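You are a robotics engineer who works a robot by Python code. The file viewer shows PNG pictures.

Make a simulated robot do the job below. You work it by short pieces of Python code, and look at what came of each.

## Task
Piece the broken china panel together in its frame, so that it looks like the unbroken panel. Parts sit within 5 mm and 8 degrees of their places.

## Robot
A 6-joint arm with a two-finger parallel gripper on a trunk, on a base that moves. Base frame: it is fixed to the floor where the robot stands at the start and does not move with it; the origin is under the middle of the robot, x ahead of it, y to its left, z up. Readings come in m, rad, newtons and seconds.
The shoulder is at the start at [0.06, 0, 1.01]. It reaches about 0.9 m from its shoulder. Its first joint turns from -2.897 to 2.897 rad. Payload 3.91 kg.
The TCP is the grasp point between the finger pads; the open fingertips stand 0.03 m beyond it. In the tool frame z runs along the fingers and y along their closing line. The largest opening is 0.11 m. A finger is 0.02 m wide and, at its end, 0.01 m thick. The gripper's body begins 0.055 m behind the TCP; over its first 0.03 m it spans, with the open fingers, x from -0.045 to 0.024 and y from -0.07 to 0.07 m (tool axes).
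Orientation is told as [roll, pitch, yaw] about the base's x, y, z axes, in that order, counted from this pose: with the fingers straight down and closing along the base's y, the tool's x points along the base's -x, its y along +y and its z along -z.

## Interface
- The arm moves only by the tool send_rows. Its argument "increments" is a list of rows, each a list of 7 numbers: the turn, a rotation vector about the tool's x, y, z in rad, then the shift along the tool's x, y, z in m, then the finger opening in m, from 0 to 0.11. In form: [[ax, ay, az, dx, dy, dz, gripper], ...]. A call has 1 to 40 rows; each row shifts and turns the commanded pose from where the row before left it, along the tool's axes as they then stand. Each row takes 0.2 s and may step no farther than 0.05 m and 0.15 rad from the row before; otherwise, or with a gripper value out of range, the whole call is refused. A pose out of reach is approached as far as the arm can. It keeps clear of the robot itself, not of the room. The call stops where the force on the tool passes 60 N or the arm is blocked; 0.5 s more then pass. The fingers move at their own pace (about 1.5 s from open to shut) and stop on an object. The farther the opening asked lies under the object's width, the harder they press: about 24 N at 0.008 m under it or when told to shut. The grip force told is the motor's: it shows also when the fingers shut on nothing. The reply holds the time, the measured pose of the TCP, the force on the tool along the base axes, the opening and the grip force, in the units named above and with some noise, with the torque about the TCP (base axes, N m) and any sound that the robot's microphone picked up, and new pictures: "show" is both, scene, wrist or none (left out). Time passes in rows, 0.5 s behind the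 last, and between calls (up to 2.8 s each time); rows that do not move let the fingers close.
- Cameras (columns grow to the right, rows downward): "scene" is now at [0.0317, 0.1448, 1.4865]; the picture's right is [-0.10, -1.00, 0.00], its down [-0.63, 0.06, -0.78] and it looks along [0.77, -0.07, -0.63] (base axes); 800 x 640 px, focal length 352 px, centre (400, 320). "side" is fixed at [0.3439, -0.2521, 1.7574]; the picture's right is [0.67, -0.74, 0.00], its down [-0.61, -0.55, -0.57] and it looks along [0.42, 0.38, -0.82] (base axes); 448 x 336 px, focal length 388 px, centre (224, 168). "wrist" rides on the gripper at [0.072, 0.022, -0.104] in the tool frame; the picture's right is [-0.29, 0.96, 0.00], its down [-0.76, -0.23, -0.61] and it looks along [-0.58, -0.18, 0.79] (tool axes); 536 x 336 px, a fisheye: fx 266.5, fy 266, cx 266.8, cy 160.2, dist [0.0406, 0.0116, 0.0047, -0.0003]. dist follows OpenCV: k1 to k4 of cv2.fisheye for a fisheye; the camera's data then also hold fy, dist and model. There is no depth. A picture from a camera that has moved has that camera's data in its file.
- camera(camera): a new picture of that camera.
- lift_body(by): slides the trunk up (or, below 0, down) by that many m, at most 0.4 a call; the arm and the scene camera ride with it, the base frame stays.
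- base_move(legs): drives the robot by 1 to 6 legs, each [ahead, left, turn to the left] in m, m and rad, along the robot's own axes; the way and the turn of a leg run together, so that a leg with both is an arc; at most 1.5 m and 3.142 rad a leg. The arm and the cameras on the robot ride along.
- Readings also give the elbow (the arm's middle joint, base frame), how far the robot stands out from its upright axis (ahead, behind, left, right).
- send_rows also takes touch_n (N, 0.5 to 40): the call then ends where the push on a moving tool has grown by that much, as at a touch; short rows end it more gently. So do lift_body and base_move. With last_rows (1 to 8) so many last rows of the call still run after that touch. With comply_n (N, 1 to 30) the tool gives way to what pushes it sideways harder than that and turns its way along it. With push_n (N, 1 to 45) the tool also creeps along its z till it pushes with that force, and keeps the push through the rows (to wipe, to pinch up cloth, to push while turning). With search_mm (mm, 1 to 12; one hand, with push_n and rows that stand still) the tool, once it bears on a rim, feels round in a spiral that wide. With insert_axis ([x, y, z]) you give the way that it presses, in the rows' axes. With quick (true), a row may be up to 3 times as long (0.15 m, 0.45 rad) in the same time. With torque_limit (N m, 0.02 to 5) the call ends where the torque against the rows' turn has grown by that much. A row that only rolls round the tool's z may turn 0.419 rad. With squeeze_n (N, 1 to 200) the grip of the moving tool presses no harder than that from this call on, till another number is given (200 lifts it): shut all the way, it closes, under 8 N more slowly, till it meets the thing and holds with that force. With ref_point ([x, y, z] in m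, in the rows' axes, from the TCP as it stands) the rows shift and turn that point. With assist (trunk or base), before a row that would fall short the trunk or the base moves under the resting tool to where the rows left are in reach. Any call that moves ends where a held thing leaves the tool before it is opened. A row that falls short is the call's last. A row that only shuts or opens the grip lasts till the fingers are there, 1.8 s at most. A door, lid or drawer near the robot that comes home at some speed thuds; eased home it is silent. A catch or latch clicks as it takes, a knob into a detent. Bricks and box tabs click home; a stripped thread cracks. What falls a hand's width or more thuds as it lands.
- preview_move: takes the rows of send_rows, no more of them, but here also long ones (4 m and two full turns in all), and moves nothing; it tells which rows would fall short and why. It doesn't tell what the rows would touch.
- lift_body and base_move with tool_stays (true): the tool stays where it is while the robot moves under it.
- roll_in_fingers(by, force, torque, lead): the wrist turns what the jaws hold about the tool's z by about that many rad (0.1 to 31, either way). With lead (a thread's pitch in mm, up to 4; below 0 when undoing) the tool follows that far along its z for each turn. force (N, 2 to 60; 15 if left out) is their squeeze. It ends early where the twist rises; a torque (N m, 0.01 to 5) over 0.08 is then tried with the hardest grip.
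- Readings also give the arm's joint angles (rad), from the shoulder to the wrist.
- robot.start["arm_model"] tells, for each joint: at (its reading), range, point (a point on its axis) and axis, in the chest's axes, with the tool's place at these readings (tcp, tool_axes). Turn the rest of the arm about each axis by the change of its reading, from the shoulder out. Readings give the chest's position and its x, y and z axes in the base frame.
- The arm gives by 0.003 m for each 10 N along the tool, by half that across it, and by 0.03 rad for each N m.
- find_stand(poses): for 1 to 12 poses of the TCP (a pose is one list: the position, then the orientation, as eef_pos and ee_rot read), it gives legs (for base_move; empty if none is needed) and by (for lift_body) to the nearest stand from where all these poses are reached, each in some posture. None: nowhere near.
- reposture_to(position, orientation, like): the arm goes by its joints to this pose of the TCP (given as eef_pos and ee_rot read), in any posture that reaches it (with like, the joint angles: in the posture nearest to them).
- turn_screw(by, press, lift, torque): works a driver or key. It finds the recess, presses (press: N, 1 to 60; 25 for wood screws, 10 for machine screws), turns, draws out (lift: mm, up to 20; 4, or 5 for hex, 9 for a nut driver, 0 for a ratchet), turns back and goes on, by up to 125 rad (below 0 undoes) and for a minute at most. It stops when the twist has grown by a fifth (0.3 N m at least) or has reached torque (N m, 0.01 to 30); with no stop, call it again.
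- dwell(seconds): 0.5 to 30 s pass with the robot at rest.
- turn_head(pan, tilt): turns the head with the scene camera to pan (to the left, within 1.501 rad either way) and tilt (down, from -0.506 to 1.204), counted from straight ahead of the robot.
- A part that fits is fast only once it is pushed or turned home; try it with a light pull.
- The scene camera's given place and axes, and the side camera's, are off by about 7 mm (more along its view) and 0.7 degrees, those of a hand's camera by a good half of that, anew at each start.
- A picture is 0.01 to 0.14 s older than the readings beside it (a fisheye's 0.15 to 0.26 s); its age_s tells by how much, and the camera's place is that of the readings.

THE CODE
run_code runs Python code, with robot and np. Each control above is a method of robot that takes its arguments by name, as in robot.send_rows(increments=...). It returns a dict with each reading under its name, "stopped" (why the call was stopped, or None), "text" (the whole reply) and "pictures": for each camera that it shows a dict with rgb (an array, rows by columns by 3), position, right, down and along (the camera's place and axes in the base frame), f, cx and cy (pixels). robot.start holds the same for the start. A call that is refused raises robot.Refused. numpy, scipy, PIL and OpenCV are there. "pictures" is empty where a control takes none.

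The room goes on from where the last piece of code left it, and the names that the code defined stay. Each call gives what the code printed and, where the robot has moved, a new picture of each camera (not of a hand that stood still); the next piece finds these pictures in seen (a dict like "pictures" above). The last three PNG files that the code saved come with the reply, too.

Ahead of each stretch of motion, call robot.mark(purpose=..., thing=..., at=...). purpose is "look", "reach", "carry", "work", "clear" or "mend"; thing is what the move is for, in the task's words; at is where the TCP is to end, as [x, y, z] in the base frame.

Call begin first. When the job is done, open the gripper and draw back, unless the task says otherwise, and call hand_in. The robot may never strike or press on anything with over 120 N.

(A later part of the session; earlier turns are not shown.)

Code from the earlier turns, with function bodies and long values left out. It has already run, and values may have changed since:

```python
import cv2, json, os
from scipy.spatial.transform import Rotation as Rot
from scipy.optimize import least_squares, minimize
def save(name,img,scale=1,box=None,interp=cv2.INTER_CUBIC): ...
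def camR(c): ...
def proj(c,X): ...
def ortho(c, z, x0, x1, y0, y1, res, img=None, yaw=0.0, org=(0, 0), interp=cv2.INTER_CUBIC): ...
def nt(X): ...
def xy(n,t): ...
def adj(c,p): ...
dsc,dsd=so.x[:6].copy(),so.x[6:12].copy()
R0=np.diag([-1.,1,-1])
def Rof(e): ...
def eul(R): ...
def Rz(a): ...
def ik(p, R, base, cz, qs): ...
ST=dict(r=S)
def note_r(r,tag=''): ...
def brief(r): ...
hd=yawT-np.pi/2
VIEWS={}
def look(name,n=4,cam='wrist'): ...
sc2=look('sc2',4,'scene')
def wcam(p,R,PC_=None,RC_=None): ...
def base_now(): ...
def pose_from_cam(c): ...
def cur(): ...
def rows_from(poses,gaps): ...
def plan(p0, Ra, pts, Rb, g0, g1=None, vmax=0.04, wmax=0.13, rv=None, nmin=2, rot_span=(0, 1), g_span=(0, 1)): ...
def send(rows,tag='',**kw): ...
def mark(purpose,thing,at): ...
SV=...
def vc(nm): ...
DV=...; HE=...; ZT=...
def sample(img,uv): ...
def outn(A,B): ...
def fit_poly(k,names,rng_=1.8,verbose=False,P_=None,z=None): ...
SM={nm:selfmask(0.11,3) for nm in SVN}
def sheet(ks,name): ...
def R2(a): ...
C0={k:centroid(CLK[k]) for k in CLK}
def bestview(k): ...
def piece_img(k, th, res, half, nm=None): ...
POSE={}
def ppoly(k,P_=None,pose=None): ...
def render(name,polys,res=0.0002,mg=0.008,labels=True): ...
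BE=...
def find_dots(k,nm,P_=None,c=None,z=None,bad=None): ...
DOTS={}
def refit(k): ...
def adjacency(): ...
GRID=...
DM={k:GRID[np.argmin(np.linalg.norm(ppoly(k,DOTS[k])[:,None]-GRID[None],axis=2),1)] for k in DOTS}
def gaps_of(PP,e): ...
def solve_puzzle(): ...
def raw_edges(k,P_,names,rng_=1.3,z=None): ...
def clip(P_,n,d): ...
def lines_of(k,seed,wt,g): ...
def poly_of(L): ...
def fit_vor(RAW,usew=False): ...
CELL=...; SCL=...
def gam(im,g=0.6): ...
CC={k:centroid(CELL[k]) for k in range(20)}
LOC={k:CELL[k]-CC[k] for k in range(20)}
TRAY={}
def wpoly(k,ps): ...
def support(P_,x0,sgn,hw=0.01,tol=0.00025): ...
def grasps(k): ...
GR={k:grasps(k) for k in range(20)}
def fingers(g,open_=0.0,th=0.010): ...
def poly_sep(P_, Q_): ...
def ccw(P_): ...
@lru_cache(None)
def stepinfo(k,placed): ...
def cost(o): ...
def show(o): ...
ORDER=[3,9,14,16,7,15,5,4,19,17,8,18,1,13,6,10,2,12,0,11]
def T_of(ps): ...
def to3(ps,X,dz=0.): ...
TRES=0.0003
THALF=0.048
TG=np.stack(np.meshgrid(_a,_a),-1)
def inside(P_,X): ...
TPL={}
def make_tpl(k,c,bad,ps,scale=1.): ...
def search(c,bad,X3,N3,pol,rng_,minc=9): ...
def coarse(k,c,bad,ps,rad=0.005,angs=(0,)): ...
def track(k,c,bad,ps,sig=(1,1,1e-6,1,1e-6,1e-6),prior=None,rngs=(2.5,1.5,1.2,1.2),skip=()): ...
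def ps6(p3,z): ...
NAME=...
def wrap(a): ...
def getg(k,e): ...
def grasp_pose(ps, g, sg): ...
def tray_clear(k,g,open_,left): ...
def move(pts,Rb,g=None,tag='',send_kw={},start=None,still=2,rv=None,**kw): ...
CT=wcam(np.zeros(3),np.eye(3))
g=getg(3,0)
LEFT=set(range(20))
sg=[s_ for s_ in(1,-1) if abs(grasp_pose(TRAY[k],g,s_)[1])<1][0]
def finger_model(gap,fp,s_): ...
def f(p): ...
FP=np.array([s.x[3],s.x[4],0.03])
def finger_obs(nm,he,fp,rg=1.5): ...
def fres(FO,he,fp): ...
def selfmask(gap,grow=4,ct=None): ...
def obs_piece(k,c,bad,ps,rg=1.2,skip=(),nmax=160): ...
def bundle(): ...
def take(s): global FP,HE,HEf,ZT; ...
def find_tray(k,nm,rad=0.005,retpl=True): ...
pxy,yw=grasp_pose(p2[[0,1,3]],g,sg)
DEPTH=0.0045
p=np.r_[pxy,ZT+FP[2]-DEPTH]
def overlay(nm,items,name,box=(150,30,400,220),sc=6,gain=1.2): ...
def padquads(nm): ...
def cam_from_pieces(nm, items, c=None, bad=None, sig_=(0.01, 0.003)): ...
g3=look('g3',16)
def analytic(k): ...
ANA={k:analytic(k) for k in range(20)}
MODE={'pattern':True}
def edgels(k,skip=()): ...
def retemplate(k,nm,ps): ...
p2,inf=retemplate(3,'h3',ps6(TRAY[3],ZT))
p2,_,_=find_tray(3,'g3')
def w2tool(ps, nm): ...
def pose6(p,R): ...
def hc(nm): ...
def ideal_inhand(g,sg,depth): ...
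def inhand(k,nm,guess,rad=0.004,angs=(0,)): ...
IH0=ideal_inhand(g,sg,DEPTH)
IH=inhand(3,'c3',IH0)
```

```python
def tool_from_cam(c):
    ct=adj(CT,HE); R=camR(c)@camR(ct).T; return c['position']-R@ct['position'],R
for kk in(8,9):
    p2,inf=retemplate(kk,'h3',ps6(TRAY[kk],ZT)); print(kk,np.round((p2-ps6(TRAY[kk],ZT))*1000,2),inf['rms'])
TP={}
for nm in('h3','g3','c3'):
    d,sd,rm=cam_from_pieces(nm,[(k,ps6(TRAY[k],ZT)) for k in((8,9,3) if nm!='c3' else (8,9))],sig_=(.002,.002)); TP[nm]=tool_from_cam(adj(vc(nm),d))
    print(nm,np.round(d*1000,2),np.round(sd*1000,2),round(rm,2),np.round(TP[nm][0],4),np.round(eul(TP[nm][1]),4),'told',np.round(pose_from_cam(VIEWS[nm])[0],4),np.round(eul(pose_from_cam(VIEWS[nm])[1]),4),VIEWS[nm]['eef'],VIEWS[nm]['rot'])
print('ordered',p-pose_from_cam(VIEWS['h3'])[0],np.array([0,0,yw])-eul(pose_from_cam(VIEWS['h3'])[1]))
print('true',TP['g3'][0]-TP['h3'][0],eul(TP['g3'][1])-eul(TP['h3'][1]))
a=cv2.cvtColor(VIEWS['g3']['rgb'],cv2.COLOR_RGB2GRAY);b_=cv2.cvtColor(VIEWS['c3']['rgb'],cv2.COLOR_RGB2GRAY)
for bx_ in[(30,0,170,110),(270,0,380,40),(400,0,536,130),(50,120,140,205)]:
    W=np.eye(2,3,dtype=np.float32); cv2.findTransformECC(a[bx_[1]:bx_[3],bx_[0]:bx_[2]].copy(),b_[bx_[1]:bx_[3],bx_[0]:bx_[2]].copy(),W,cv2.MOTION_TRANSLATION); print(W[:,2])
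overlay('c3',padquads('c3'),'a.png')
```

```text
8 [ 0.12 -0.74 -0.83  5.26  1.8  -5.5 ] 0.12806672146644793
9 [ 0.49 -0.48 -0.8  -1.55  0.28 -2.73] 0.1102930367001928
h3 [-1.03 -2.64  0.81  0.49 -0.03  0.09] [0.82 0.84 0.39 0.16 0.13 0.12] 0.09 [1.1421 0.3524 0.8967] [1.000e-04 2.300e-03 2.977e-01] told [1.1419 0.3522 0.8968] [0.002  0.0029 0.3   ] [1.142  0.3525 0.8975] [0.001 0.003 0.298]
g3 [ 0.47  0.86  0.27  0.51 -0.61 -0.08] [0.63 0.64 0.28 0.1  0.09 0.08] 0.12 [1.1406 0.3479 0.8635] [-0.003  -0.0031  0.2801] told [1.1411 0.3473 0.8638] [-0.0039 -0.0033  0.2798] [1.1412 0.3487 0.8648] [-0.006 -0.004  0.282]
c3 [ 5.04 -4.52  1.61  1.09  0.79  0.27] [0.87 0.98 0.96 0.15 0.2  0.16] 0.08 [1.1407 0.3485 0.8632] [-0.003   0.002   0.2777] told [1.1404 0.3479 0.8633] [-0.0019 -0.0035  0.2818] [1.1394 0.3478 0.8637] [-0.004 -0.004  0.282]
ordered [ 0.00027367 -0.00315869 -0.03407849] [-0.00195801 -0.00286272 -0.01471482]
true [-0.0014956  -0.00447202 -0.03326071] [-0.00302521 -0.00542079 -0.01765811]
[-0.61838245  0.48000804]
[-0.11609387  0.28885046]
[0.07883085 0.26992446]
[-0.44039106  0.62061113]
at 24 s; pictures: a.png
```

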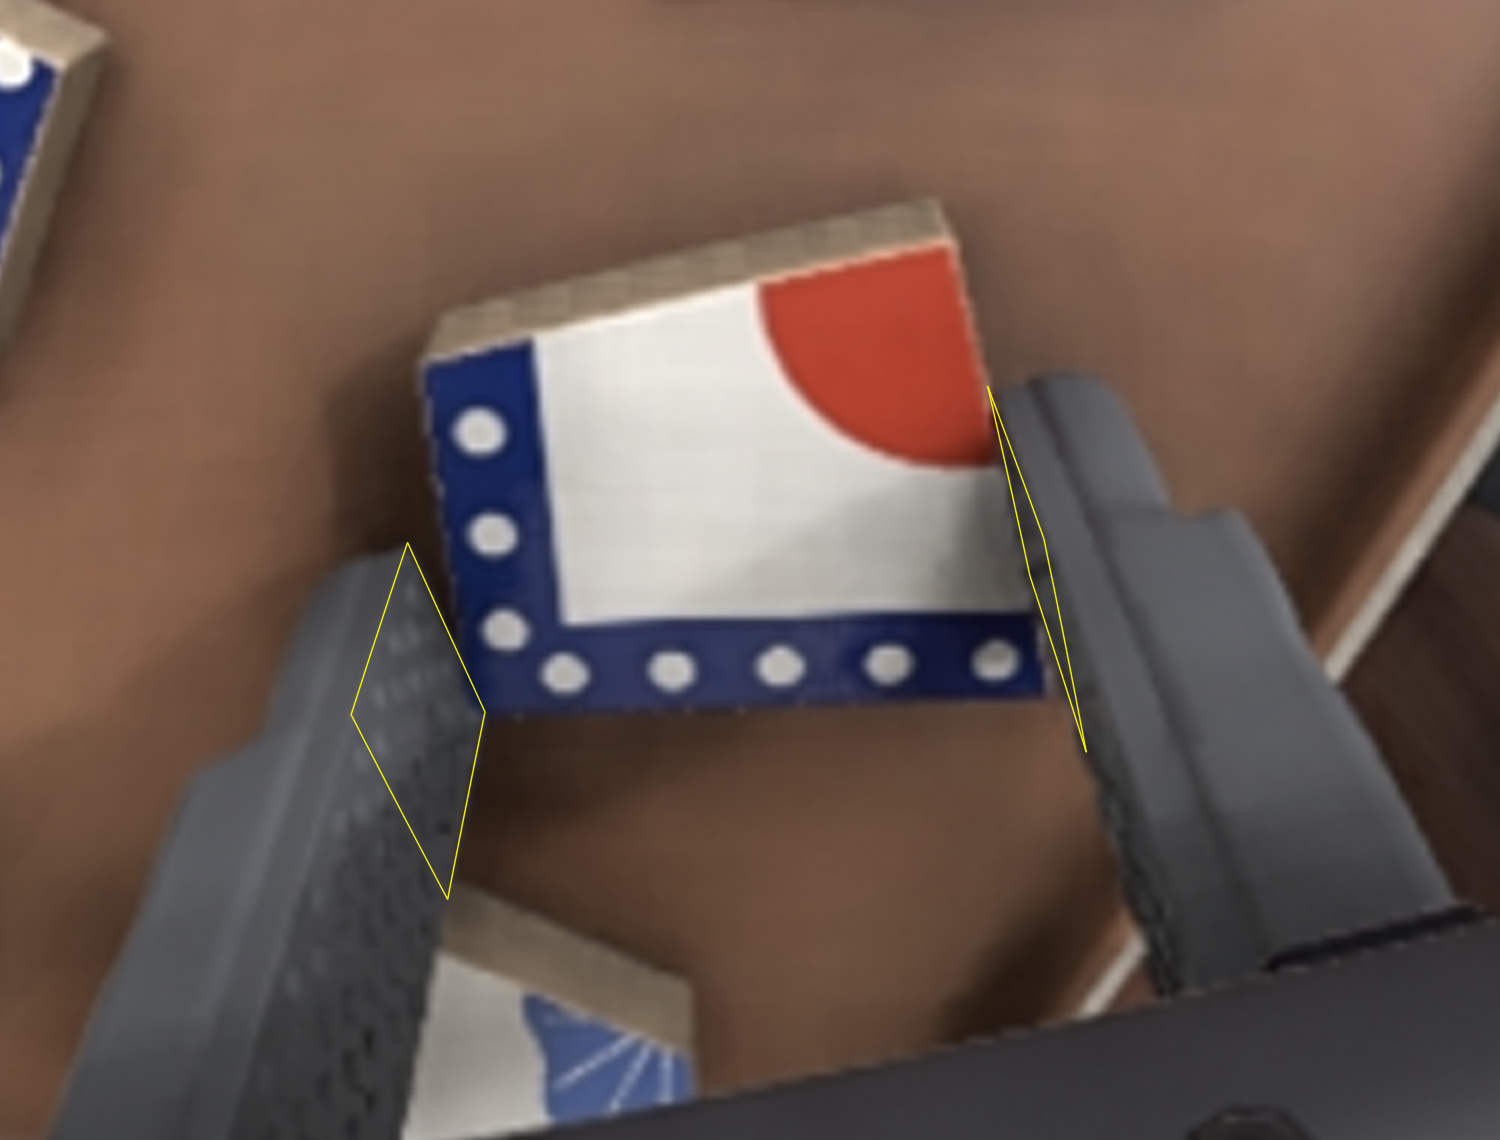

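```python
for kk in(8,9): make_tpl(kk,vc('wd'),selfmask(0.11,2),track(kk,vc('wd'),selfmask(0.11,2),ps6(TRAY[kk],ZT),sig=(1,1,.002,1,.003,.003))[0]) if False else None
ZC=ZT+FP[2]+0.055
def carry_pose(ahead=0.53):
    b,cz=base_now(); return np.r_[b[:2]+R2(b[2])@[ahead,0.0],ZC]
PHI=np.radians(-120.3)
p0,Ra=cur(); pc=carry_pose(); b,cz=base_now()
yaw_place=wrap(PHI-IH[3]); yaw_c=yaw_place-np.pi/2
print(np.degrees(yaw_place),np.degrees(yaw_c),np.degrees(eul(Ra)[2]),nt(pc))
FC=np.array([0.612,-0.037]); slot=FC+R2(PHI)@CC[3]; print(nt(slot))
mark('carry',NAME[3],np.r_[slot,ZT+FP[2]])
yc=eul(Ra)[2]+0.6*wrap(yaw_c-eul(Ra)[2])
move([p0+[0,0,0.07],p0+[0,0,0.07],pc],Rof([0,0,yc]),tag='lift3',rot_span=(0.1,1),start=(p0,Ra))
look('l3',6); IH2=inhand(3,'l3',IH)
```

```text
-15.892156211575236 -105.89215621157524 16.14459284079742 [0.682 0.645]
[0.646 0.072]
t 26.2 stop stopped in row 8: the held thing left the tool; the commanded pose is now the measured one pos [1.0554, 0.3511, 0.9295] rot [-0.001, 0.003, -0.177] F [0.5, 0.1, 0.9] gap 0.0429 grip 0.1 q [-0.407, 0.579, 0.0, 1.52, -0.003, 1.04, -1.319]
   ["joints allow a turn about the tool's z of: [4.189, -1.571]", 'stopped in row 8: the held thing left the tool; the commanded pose is now the measured one']
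   rows 17 err mm [186.24  -3.31   7.72] deg [-1.000e-02  1.500e-01  4.694e+01]
in hand 3 cc 0.06 rms 0.31 n 15 depth 3.27 vs guess [-4.04 -3.29  0.06 36.77] tilt [ 0.2 -0.1] sd [ 0.77  0.68  1.98 39.82 11.98 12.  ]
at 26 s; pictures: scene, wrist, side
```

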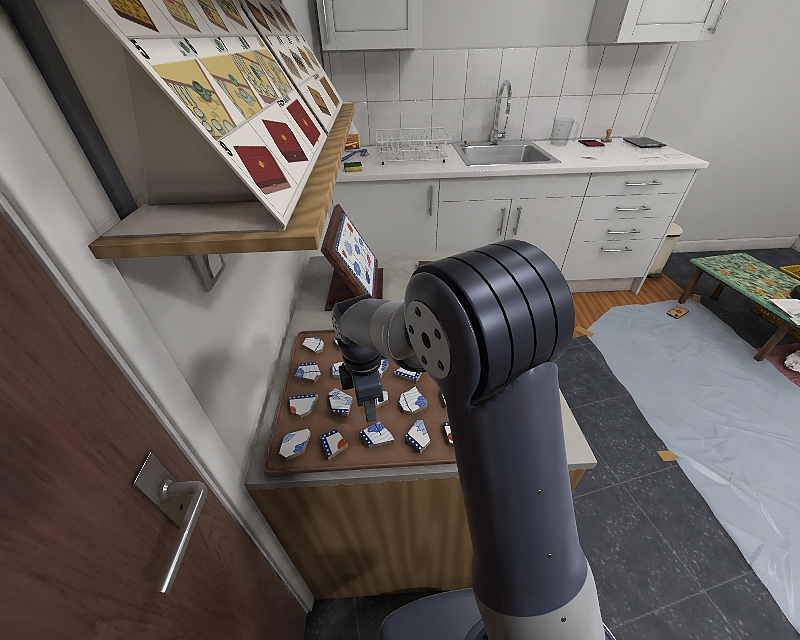

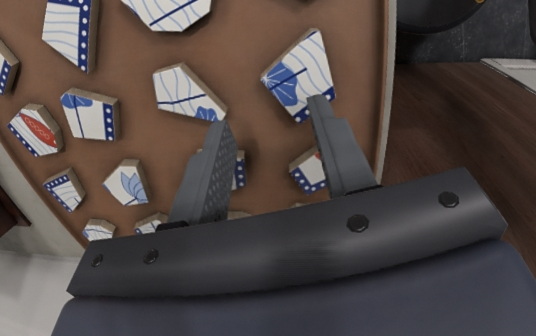

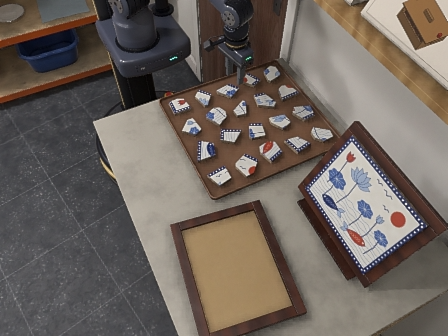

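```python
print(ST['r']['text'])
sc3=look('sc3',4,'scene'); sd3=look('sd3',6,'side')
save('a.png',np.hstack([cv2.resize(s_['rgb'][385:475,270:420].astype(np.float32)*1.2,None,fx=6,fy=6,interpolation=cv2.INTER_CUBIC) for s_ in(sc2,sc3)]))
c=adj(sc3,dsc); c0=adj(sc2,dsc)
ims=[ortho(cc_,ZT,-.07,.07,-.07,.07,0.00025,org=TRAY[3][:2]) for cc_ in(c0,c)]+[ortho(vc('l3'),ZT,-.07,.07,-.07,.07,0.00025,org=TRAY[3][:2])]
save('b.png',np.hstack(ims)*1.2)
```

```text
time: 26.2
eef_pos: [1.0554, 0.3511, 0.9295]
ee_rot: [-0.001, 0.003, -0.177]
ft_force: [0.5, 0.1, 0.9]
ft_torque: [0.02, -0.04, -0.01]
finger_gap: 0.0429
grip_force: 0.1
joint angles: [-0.407, 0.579, 0.0, 1.52, -0.003, 1.04, -1.319]
elbow: [1.0359, 0.6277, 1.3315]
joints allow a turn about the tool's z of: [4.189, -1.571]
trunk travel left (down, up): [-0.45, 0.14]
robot x, y, heading: [1.0395, 0.8608, -1.905]
stands out: [0.533, 0.296, 0.296, 0.296]
chest position: [1.0426, 0.8554, 1.0093]
chest axes: [[-0.3275, -0.9448, -0.0006], [0.9448, -0.3275, -0.001], [0.0007, -0.0009, 1.0]]
head pan, tilt: [-0.096, 0.684]
stopped in row 8: the held thing left the tool; the commanded pose is now the measured one
at 26 s; pictures: a.png, b.png
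```

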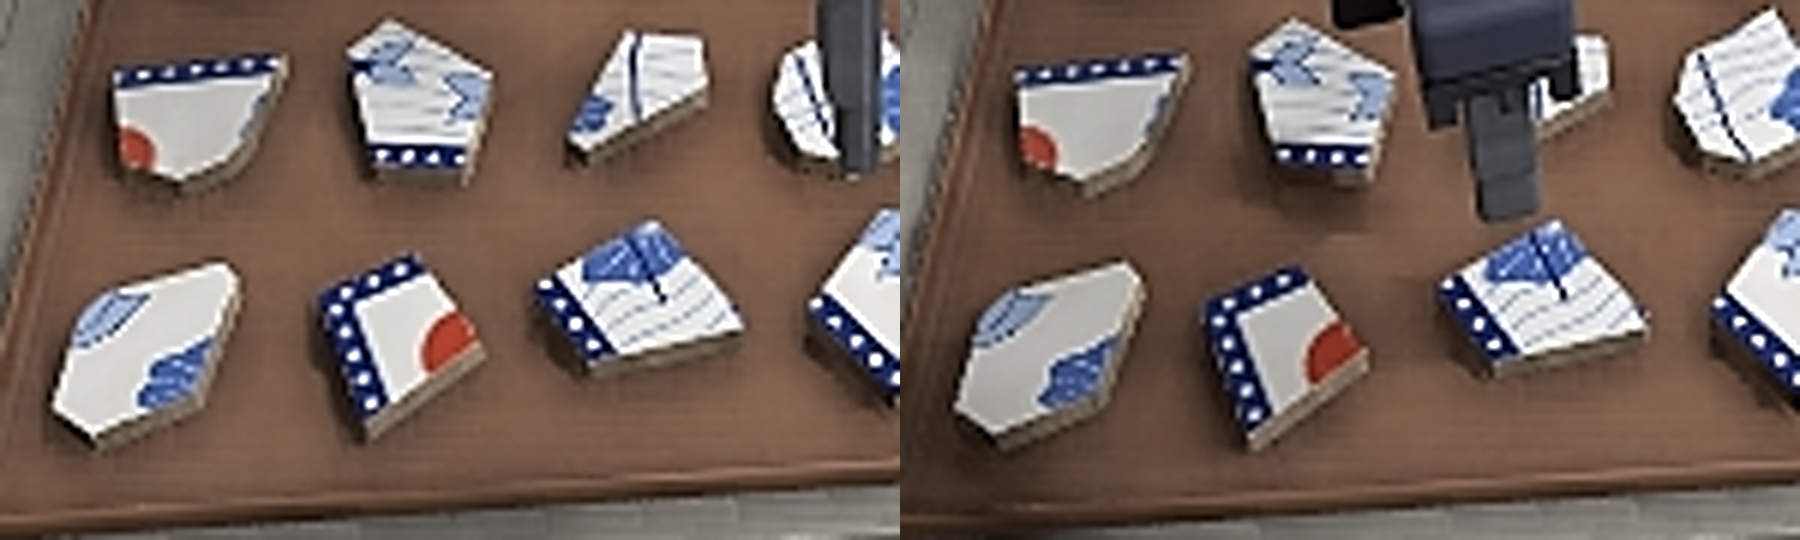

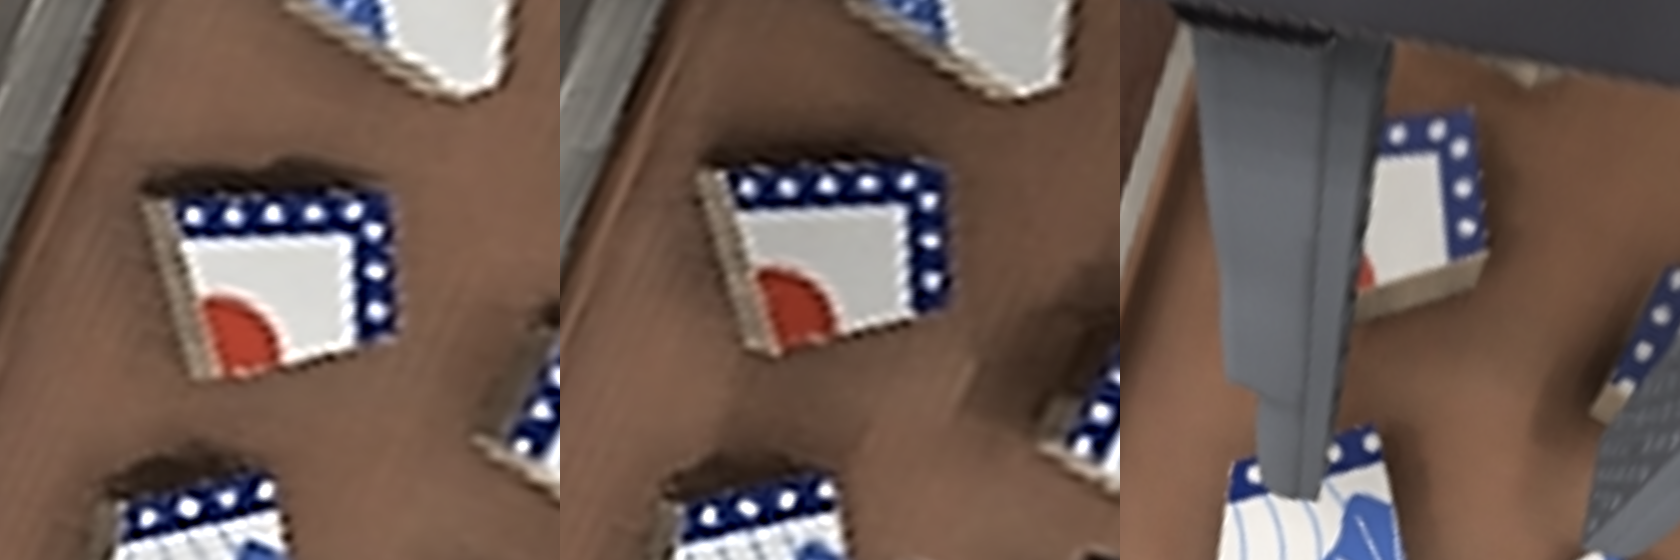

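```python
b,cz=base_now(); qh=VIEWS['h3']['q']
ph,Rh=pose_from_cam(VIEWS['h3'])
qa=ik(ph,Rh,b,cz,qh)[0]; qb=ik(p,Rof([0,0,yw]),b,cz,qh)[0]
qta=ik(*TP['h3'],b,cz,qh)[0]; qtb=ik(*TP['g3'],b,cz,qh)[0]
print('cmd ',np.round((qb-qa)*1000,1)); print('true',np.round((qtb-qta)*1000,1)); print('read',np.round((VIEWS['g3']['q']-qh)*1000,1),np.round((VIEWS['c3']['q']-qh)*1000,1))
# whole chain: ordered pose against joint readings
CM=pose_from_cam(VIEWS['w1']); prev='w1'; qprev=VIEWS['w1']['q']
tg=[(np.r_[xy(n,t),z],Rz(yw_+hd)@Rof([0,tl,0])) for n,t,z,yw_,tl in SV]+[(np.r_[1.14313239,0.35145038,0.8976],Rof([0,0,0.29342747])),(p,Rof([0,0,yw]))]
PCold=np.array([0.07186814,0.02182727,-0.10457823])
for nm,(pt,Rt) in zip(['wa','wb','wc','wd','h3','g3'],tg):
    ps_,Rs_=pose_from_cam(VIEWS[prev])
    if nm in('wa','wb','wc','wd'): ps_=VIEWS[prev]['position']-Rs_@PCold
    CM=(CM[0]+CM[1]@Rs_.T@(pt-ps_),CM[1]@Rs_.T@Rt); qc=ik(*CM,b,cz,VIEWS[nm]['q'])[0]
    tt=tool_from_cam(vc(nm)) if nm not in TP else TP[nm]
    print(nm,'dq',np.round(qc-qprev,2),'read-cmd',np.round((VIEWS[nm]['q']-qc)*1000,1),'pos',np.round((tt[0]-CM[0])*1000,1),np.round((VIEWS[nm]['eef']-CM[0])*1000,1)); prev=nm; qprev=qc
def grasps(k):
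    out=[]; P0=LOC[k]; n=len(P0)
    for i in range(n):
        o=outn(P0[i],P0[(i+1)%n]); ang=np.arctan2(o[1],o[0]); P_=P0@R2(np.pi/2-ang).T
        j=np.argmin(P_[:,1]); xm=P_[j,0]; lo,hi=sorted([P_[i,0],P_[(i+1)%n,0]]); x0=xm
        x0=xm+np.clip((lo+hi)/2-xm,-0.0015,0.0015)*(hi-lo<0.022)
        a1,b1=max(lo,x0-.01),min(hi,x0+.01); mar=min(xm-a1,b1-xm)
        sl=[np.degrees(np.arccos(np.clip(-outn(P_[e%n],P_[(e+1)%n])[1],-1,1))) for e in(j-1,j)]
        out.append(dict(k=k,e=i,ang=ang,x0=x0,yc=(P_[i,1]+P_[j,1])/2,w=P_[i,1]-P_[j,1],fl=(a1,b1),xm=xm,sl=sl,mar=mar,sc=mar*1000-0.4*abs(xm)*1000))
    return sorted(out,key=lambda g:-g['sc'])
GR0=GR; GR={k:grasps(k) for k in range(20)}
for k in ORDER:
    print(k,' | '.join('e%d a%.0f w%.0f com %.1f mar %.1f sl %.0f/%.0f'%(g['e'],np.degrees(g['ang']),g['w']*1e3,g['xm']*1e3,g['mar']*1e3,*g['sl']) for g in GR[k][:4] if g['mar']>0.002))
```

```text
cmd  [  2.5  67.6   0.   10.5   3.5 -80.   10.3]
true [  8.   67.4   0.    7.8   6.8 -78.1   5.6]
read [  7.  63.   0.   9.   7. -77.   5.] [  7.  65.   0.   9.   7. -79.   5.]
wa dq [-0.13  0.63  0.   -0.42  0.04  0.07 -0.01] read-cmd [ 7.8  3.8  0.  -0.2 -4.7 -8.9 -6.9] pos [-2.9 -0.1 -3.1] [-4.3 -2.2 -1.8]
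wb dq [ 0.18  0.39  0.   -0.74 -0.03  0.1   0.21] read-cmd [ -1.4  12.7   0.  -25.2  -3.4  19.1   1.7] pos [ 0.8 -0.5 -0.3] [-1.1 -2.5 -0.5]
wc dq [-0.13  0.1   0.   -0.14  0.08  0.2   0.06] read-cmd [-3.1 -6.4  0.   7.1 -6.6 -2.6  6.8] pos [-3.5  0.1  0.5] [0.4 0.4 1.2]
wd dq [-0.23 -0.25  0.    0.37 -0.06 -0.24 -0.26] read-cmd [-0.2  3.   0.  -6.6 -0.5  5.4  3. ] pos [ 1.3 -0.3 -1.3] [ 0.  -0.3 -0.5]
h3 dq [-0.14 -0.25  0.    0.68 -0.02 -0.51 -1.76] read-cmd [ 1.9  2.4  0.   0.5 -2.4  2.  -1.7] pos [-0.1  0.8 -0.9] [-0.2  0.9 -0.1]
g3 dq [ 0.    0.07  0.    0.01  0.   -0.08  0.01] read-cmd [ 6.7 -2.6  0.  -0.4  0.8  4.8 -6.8] pos [-2.1 -0.3 -0.1] [-1.4  0.5  1.3]
3 e0 a-166 w54 com 12.6 mar 10.0 sl 14/76 | e3 a90 w45 com -17.9 mar 10.0 sl 76/11
9 e4 a-0 w56 com -0.7 mar 10.0 sl 28/23 | e3 a-106 w63 com -13.6 mar 10.0 sl 74/27 | e5 a101 w64 com 16.2 mar 10.0 sl 27/79
14 e2 a-71 w61 com 1.0 mar 10.0 sl 34/49 | e0 a158 w57 com -5.2 mar 10.0 sl 49/22 | e4 a74 w64 com -6.5 mar 10.0 sl 29/34 | e1 a-135 w69 com -4.6 mar 6.5 sl 45/29
16 e4 a14 w58 com 5.4 mar 10.0 sl 24/17 | e2 a-108 w64 com -7.5 mar 10.0 sl 57/18 | e0 a171 w60 com -8.8 mar 9.2 sl 19/24
7 e0 a123 w40 com -7.9 mar 10.0 sl 40/35 | e3 a-22 w40 com 8.1 mar 10.0 sl 35/29
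15 e1 a-167 w58 com 14.7 mar 10.0 sl 22/77 | e3 a-9 w58 com -16.7 mar 9.5 sl 81/22 | e0 a90 w48 com -19.0 mar 10.0 sl 77/5
5 e1 a72 w54 com 0.9 mar 10.0 sl 23/51 | e4 a-57 w53 com -2.8 mar 10.0 sl 51/38 | e2 a161 w58 com 9.7 mar 10.0 sl 38/42
4 e0 a-134 w72 com 0.0 mar 8.8 sl 14/50 | e1 a-76 w52 com 7.9 mar 10.0 sl 9/26 | e2 a-19 w50 com -8.7 mar 10.0 sl 31/7 | e5 a130 w56 com -1.0 mar 5.1 sl 26/31
19 e0 a-39 w65 com 4.6 mar 9.3 sl 37/37 | e1 a6 w57 com 3.0 mar 8.6 sl 8/56 | e5 a-118 w45 com 8.2 mar 10.0 sl 13/42 | e3 a104 w58 com 7.4 mar 3.8 sl 42/37
17 e5 a-19 w58 com -6.6 mar 10.0 sl 20/16 | e0 a45 w72 com -0.4 mar 7.4 sl 49/45 | e4 a-90 w60 com 13.1 mar 10.0 sl 7/51
8 e4 a-156 w51 com 0.6 mar 10.0 sl 27/38 | e2 a62 w56 com 7.0 mar 10.0 sl 38/28
18 e0 a161 w54 com -13.4 mar 10.0 sl 71/19 | e3 a109 w52 com 15.5 mar 10.0 sl 19/71
1 e3 a13 w48 com 2.6 mar 10.0 sl 9/50 | e1 a-117 w48 com -3.8 mar 10.0 sl 50/27
13 e4 a63 w52 com -2.3 mar 10.0 sl 51/29 | e1 a-168 w51 com 3.1 mar 10.0 sl 25/51 | e3 a-12 w54 com -10.1 mar 5.1 sl 15/25
6 e5 a-39 w63 com 1.6 mar 9.1 sl 8/42 | e0 a46 w72 com 4.5 mar 6.3 sl 42/52 | e4 a-83 w58 com 16.6 mar 10.0 sl 5/36 | e3 a-177 w57 com 13.8 mar 7.9 sl 5/42
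10 e2 a24 w68 com 6.2 mar 10.0 sl 35/66 | e0 a169 w73 com -14.0 mar 10.0 sl 79/35 | e1 a-90 w51 com -17.3 mar 10.0 sl 66/7
2 e2 a3 w51 com 10.0 mar 10.0 sl 3/63 | e0 a-114 w51 com -11.3 mar 10.0 sl 63/20
12 e2 a12 w57 com 13.4 mar 8.7 sl 12/74 | e3 a99 w48 com 18.7 mar 5.4 sl 12/34 | e0 a-94 w49 com -18.7 mar 5.1 sl 74/12 | e4 a-180 w57 com -16.1 mar 3.7 sl 47/12
0 e3 a-180 w56 com -6.4 mar 10.0 sl 27/4 | e4 a-81 w56 com 22.2 mar 8.7 sl 9/81
11 e2 a66 w58 com -8.1 mar 10.0 sl 66/24 | e3 a-180 w49 com 14.2 mar 10.0 sl 11/66
at 26 s; pictures: none, as the robot has not moved
```

```python
TRAY[3]=TRAY[3]+[0.0072,0.001,0]
def sgn_for(k,g,ps,want):
    return min((1,-1),key=lambda s_:abs(wrap(grasp_pose(ps,g,s_)[1]-want)))
def hand_T(p,R): return p,R@R0
def tray_fix(nm,ks):
    # the hand's true pose from the shards that lie still
    d,sd,rm=cam_from_pieces(nm,[(k,ps6(TRAY[k],ZT)) for k in ks],sig_=(.002,.002)); DV[nm]=d
    return tool_from_cam(vc(nm))
k=3; g=getg(3,0); sg=sgn_for(3,g,TRAY[3],0.28); print(tray_clear(3,g,0.016,LEFT))
pxy,yw=grasp_pose(TRAY[3],g,sg); p=np.r_[pxy,ZT+FP[2]+0.010]; R=Rof([0,0,yw])
mark('mend',NAME[3],np.r_[pxy,ZT+FP[2]-0.007])
move([p+[0,0,0.05],p],R,g=round(g['w']+0.016,4),tag='hover3b',rot_span=(0,0.85),vmax=0.03)
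look('h3b',6); T1=tray_fix('h3b',(8,9)); print(np.round((T1[0]-p)*1000,2),np.round(eul(T1[1])-[0,0,yw],4))
p2,cc,inf=find_tray(3,'h3b'); TRAY[3]=p2[[0,1,3]]
```

```text
(np.float64(4.5), 4)
t 27.9 stop None pos [1.1572, 0.3498, 0.8772] rot [0.001, 0.0, 0.294] F [-0.4, -0.1, 0.5] gap 0.0701 grip 0.0 q [-0.625, 0.714, 0.0, 1.489, 0.0, 0.937, -1.574]
   ['mean force: [0.0, 0.0, -0.19]', "joints allow a turn about the tool's z of: [4.538, -1.396]"]
   rows 8 err mm [ 2.83 -1.74 -1.38] deg [-0.    0.08  0.5 ]
[ 3.16 -1.51 -0.3 ] [0.0009 0.0055 0.0073]
shard 3 cc 0.97 moved [0.43 0.74 6.07] n 250 rms 0.21 free z,tilt [ -0.4 -22.2  -1.8]
at 28 s; pictures: scene, wrist, side
```

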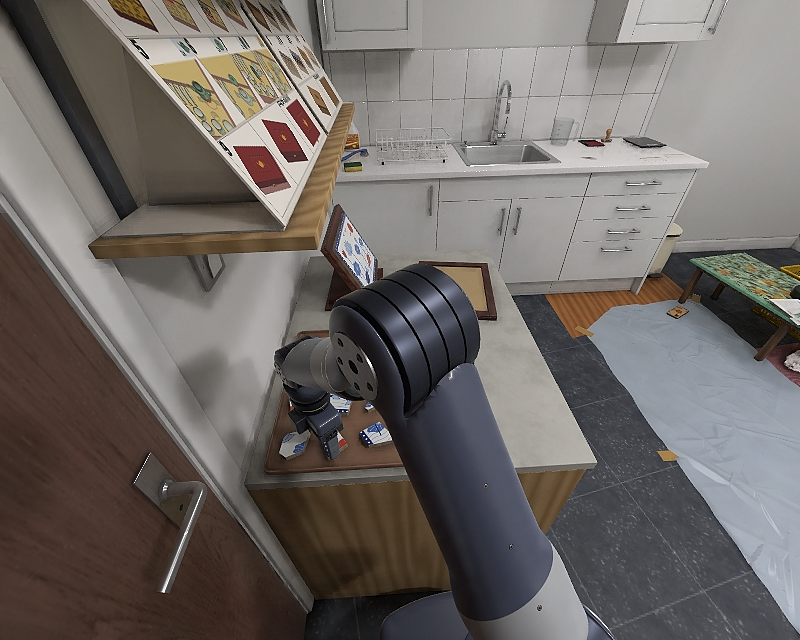

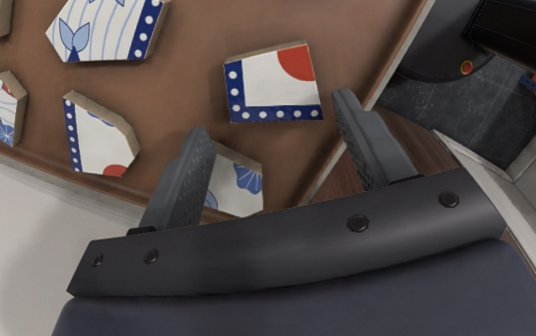

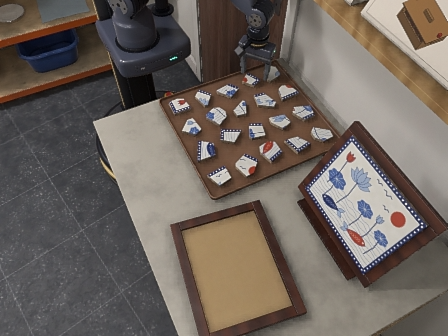

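```python
r=note_r(robot.dwell(seconds=1.0),'dwell'); brief(r)
look('h3c',6); T2=tray_fix('h3c',(8,9,3)); T1=tray_fix('h3b',(8,9,3))
for T in(T1,T2): print(np.round((T[0]-p)*1000,2),np.round((eul(T[1])-[0,0,yw])*1000,1))
```

```text
t 28.9 stop None pos [1.1571, 0.3497, 0.8775] rot [0.001, 0.0, 0.292] F [0.0, -0.2, 0.7] gap 0.0701 grip 0.0 q [-0.623, 0.712, 0.0, 1.489, 0.0, 0.939, -1.574]
[ 2.72 -1.87 -1.05] [ 2.6 -0.5  9.3]
[ 3.28 -1.35 -0.79] [2.2 2.6 6.3]
at 29 s; pictures: scene, wrist, side
```

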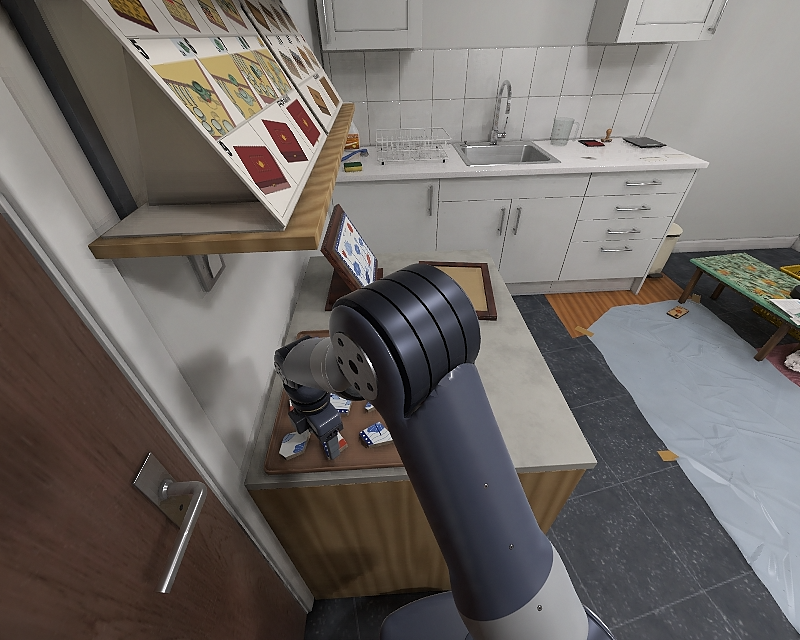

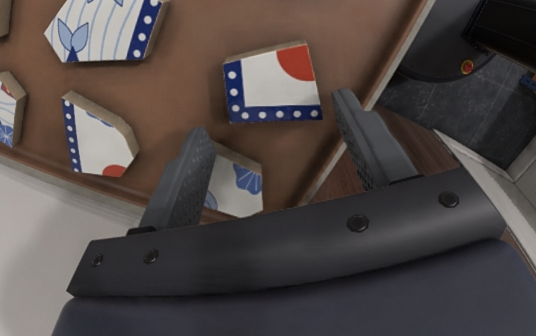

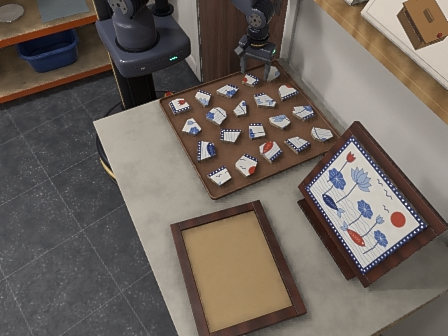

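```python
p2,cc,inf=find_tray(3,'h3c'); DEPTH=0.007
pxy,yw=grasp_pose(p2[[0,1,3]],g,sg); p=np.r_[pxy,ZT+FP[2]-DEPTH]; print(np.round((p-T2[0])*1000,2))
move([p+[0,0,0.008],p],Rof([0,0,yw]),tag='down3b',vmax=0.008,start=T2,still=1)
look('g3b',6); T3=tray_fix('g3b',(8,9,3)); print(np.round((T3[0]-p)*1000,2),np.round((eul(T3[1])-[0,0,yw])*1000,1))
IH0=ideal_inhand(g,sg,DEPTH); a=inhand(3,'g3b',IH0)
```

```text
shard 3 cc 0.98 moved [0.03 0.01 1.  ] n 250 rms 0.23 free z,tilt [ -0.3 -15.   -5.6]
[ -2.83   2.19 -16.21]
t 29.9 stop None pos [1.1523, 0.3528, 0.86] rot [0.002, 0.0, 0.292] F [0.2, -0.3, 0.3] gap 0.0701 grip 0.0 q [-0.616, 0.735, 0.0, 1.513, 0.0, 0.892, -1.583]
   ["joints allow a turn about the tool's z of: [4.538, -1.396]"]
   rows 4 err mm [-3.09  1.64 -0.45] deg [0.11 0.06 0.11]
[-0.85  0.93  1.77] [-1.5  3.4  0.1]
in hand 3 cc 0.95 rms 0.22 n 250 depth 4.39 vs guess [ 0.67 -1.14 -2.61 -2.67] tilt [-14.6  -1.7] sd [0.07 0.04 0.17 2.31 4.77 5.04]
at 30 s; pictures: scene, wrist, side
```

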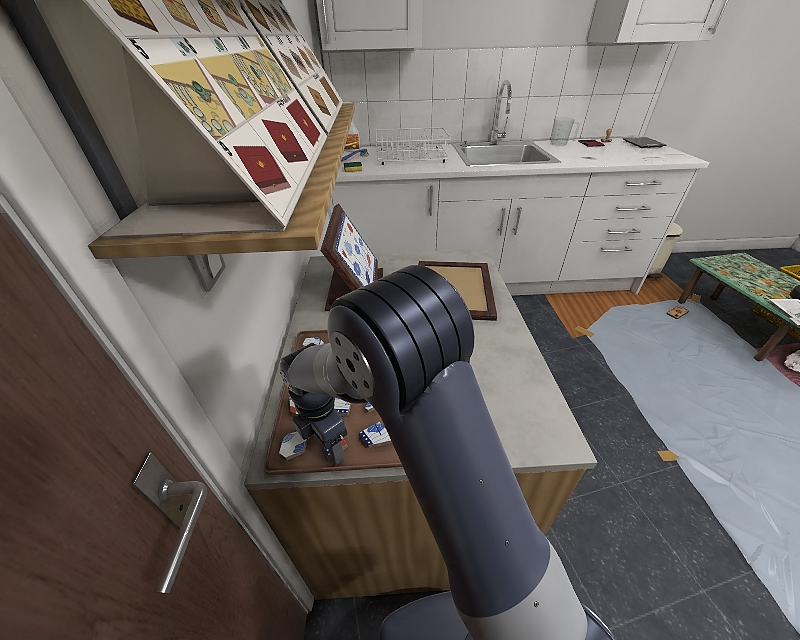

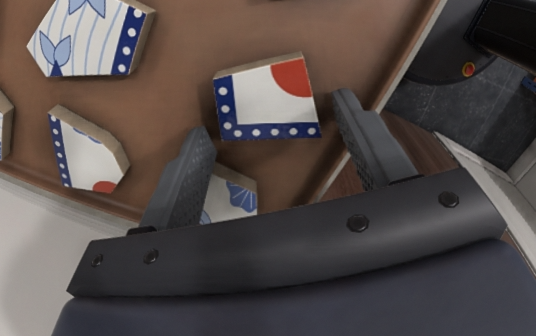

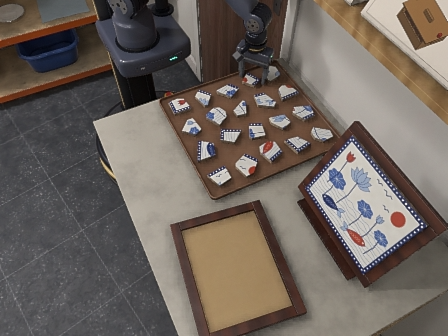

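```python
for i in range(6):
    r=note_r(robot.dwell(seconds=0.5),'dwell'); nm='tmp'; DV.pop(nm,None); look(nm,3); told=pose_from_cam(VIEWS[nm]); T=tray_fix(nm,(8,9,3))
    print(r['time'],'img',np.round((T[0]-p)*1000,2),np.round((eul(T[1])-[0,0,yw])*1000,1),'told',np.round((told[0]-p)*1000,2),np.round((eul(told[1])-[0,0,yw])*1000,1),'eef',np.round((r['eef_pos']-p)*1000,1),r['joint angles'],r['chest position'],VIEWS[nm]['age_s'])
a=inhand(3,'tmp',IH0)
```

```text
30.4 img [-1.9   0.89 -0.56] [ 1.9  2.7 -0.6] told [-3.09  1.66 -0.25] [1.5 0.6 1.7] eef [-2.5  0.4 -0.1] [-0.616, 0.735, 0.0, 1.515, 0.0, 0.892, -1.583] [1.0426, 0.8553, 1.0093] 0.229
30.9 img [-1.83  0.88 -0.5 ] [ 1.6  2.9 -0.8] told [-3.09  1.66 -0.25] [1.5 0.6 1.7] eef [-2.5  0.4  0. ] [-0.616, 0.735, 0.0, 1.515, 0.0, 0.892, -1.583] [1.0426, 0.8553, 1.0093] 0.237
31.4 img [-1.84  0.87 -0.51] [ 1.8  2.9 -0.7] told [-3.09  1.66 -0.25] [1.5 0.6 1.7] eef [-2.5  0.4 -0.1] [-0.616, 0.735, 0.0, 1.515, 0.0, 0.892, -1.583] [1.0427, 0.8553, 1.0093] 0.245
31.9 img [-1.82  0.88 -0.53] [ 1.6  3.  -0.8] told [-3.09  1.66 -0.25] [1.5 0.6 1.7] eef [-2.5  0.4 -0.1] [-0.616, 0.735, 0.0, 1.515, 0.0, 0.892, -1.583] [1.0427, 0.8553, 1.0093] 0.22
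32.4 img [-1.82  0.88 -0.55] [ 1.4  2.9 -0.9] told [-3.09  1.66 -0.25] [1.5 0.6 1.7] eef [-2.5  0.4 -0.1] [-0.616, 0.735, 0.0, 1.515, 0.0, 0.892, -1.583] [1.0426, 0.8553, 1.0093] 0.228
32.9 img [-1.87  0.87 -0.47] [ 1.9  2.4 -0.7] told [-3.09  1.66 -0.25] [1.5 0.6 1.7] eef [-2.5  0.4 -0.1] [-0.616, 0.735, 0.0, 1.515, 0.0, 0.892, -1.583] [1.0426, 0.8553, 1.0093] 0.236
in hand 3 cc 0.98 rms 0.24 n 250 depth 7.12 vs guess [ 1.71 -1.38  0.12 -4.18] tilt [-12.8  -6. ] sd [0.07 0.04 0.17 2.32 4.65 4.99]
at 33 s; pictures: scene, wrist, side
```

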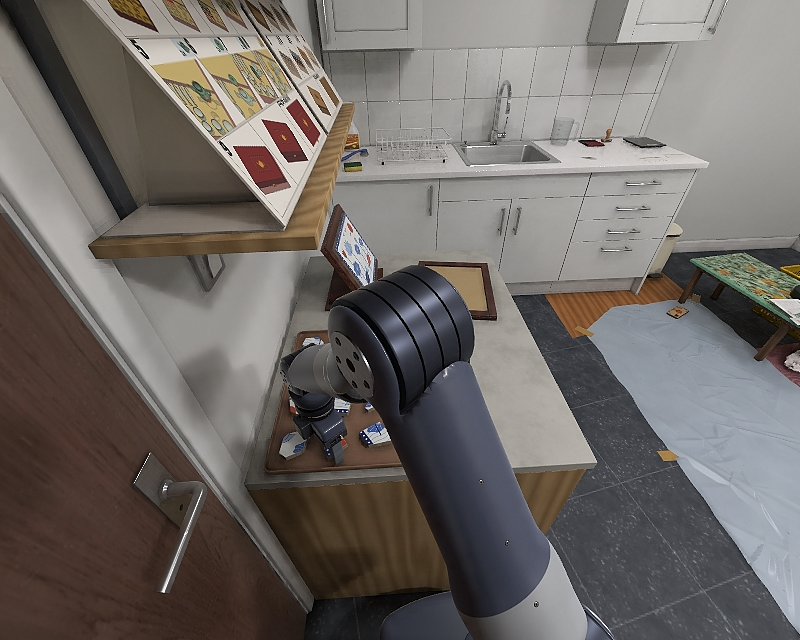

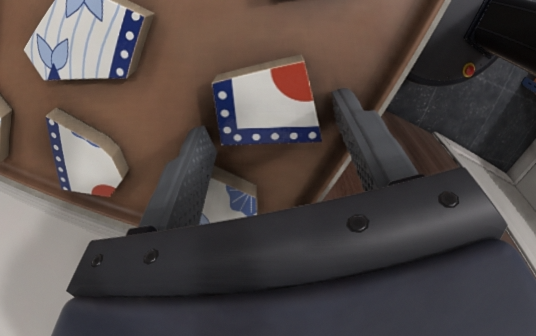

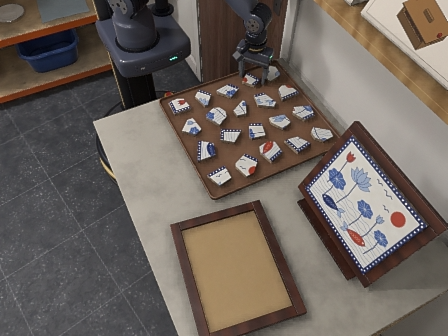

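```python
ST['cmd']=cur(); CH=[]
def qof(p,R):
    b,cz=base_now(); return ik(p,R,b,cz,ST['r']['joint angles'])[0]
def go(pts,Rb,g=None,tag='',send_kw={},still=3,pre=[],**kw):
    # moves the ordered pose along a smooth path; pre = rows to run first (no shift)
    p0,Ra=ST['cmd']
    if np.ndim(pts)==1: pts=[pts]
    poses,gaps=plan(p0,Ra,pts,Rb,ST['g'],g,**kw); rows=rows_from(poses,gaps)
    if g is not None: ST['g']=g
    rows=list(pre)+rows+[[0,0,0,0,0,0,ST['g']]]*still
    r=send(rows,tag,**send_kw); p,R=cur()
    ST['cmd']=poses[-1] if not r['stopped'] else (p,R)
    er=p-poses[-1][0]; ea=Rot.from_matrix(R@poses[-1][1].T).as_rotvec()
    qc=qof(*poses[-1]); qt=qof(p,R); dq=qc-qof(p0,Ra); CH.append(dict(tag=tag,cmd=poses[-1],told=(p,R),qc=qc,qt=qt,dq=dq,eef=np.array(r['eef_pos'])))
    print('   rows',len(rows),'told-cmd mm',np.round(er*1000,2),'mrad',np.round(ea*1000,1),'dq',np.round(np.delete(dq,2)*1000),'qerr',np.round(np.delete(qt-qc,2)*1000,1))
    return r
mark('mend',NAME[3],ST['cmd'][0])
ST['g']=round(g['w']-0.011,4); shut=[[0,0,0,0,0,0,ST['g']]]*2
go(ST['cmd'][0]+[0,0,0.012],ST['cmd'][1],pre=shut,tag='shut+lift3',vmax=0.004,still=4)
look('c3',6); IH=inhand(3,'c3',a)
overlay('c3',padquads('c3'),'a.png')
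```

```text
t 35.5 stop None pos [1.1516, 0.3523, 0.8715] rot [-0.004, -0.006, 0.294] F [-0.1, -1.0, -0.9] gap 0.0526 grip 24.2 q [-0.611, 0.71, 0.0, 1.515, 0.009, 0.911, -1.592]
   ['mean force: [-0.09, -0.03, -0.68]', "joints allow a turn about the tool's z of: [4.538, -1.396]"]
   rows 10 told-cmd mm [-0.2   0.34 -0.29] mrad [-3.3 -6.8 -0.2] dq [ -0. -23.  -6.   0.  29.  -0.] qerr [ 2.7 -2.3  5.5  7.1 -8.2 -6.8]
in hand 3 cc 0.94 rms 0.25 n 225 depth 6.66 vs guess [-0.67  1.08 -0.45 12.55] tilt [-11.2  -5.4] sd [0.1  0.06 0.25 2.3  4.88 6.02]
at 36 s; pictures: scene, wrist, side, a.png
```

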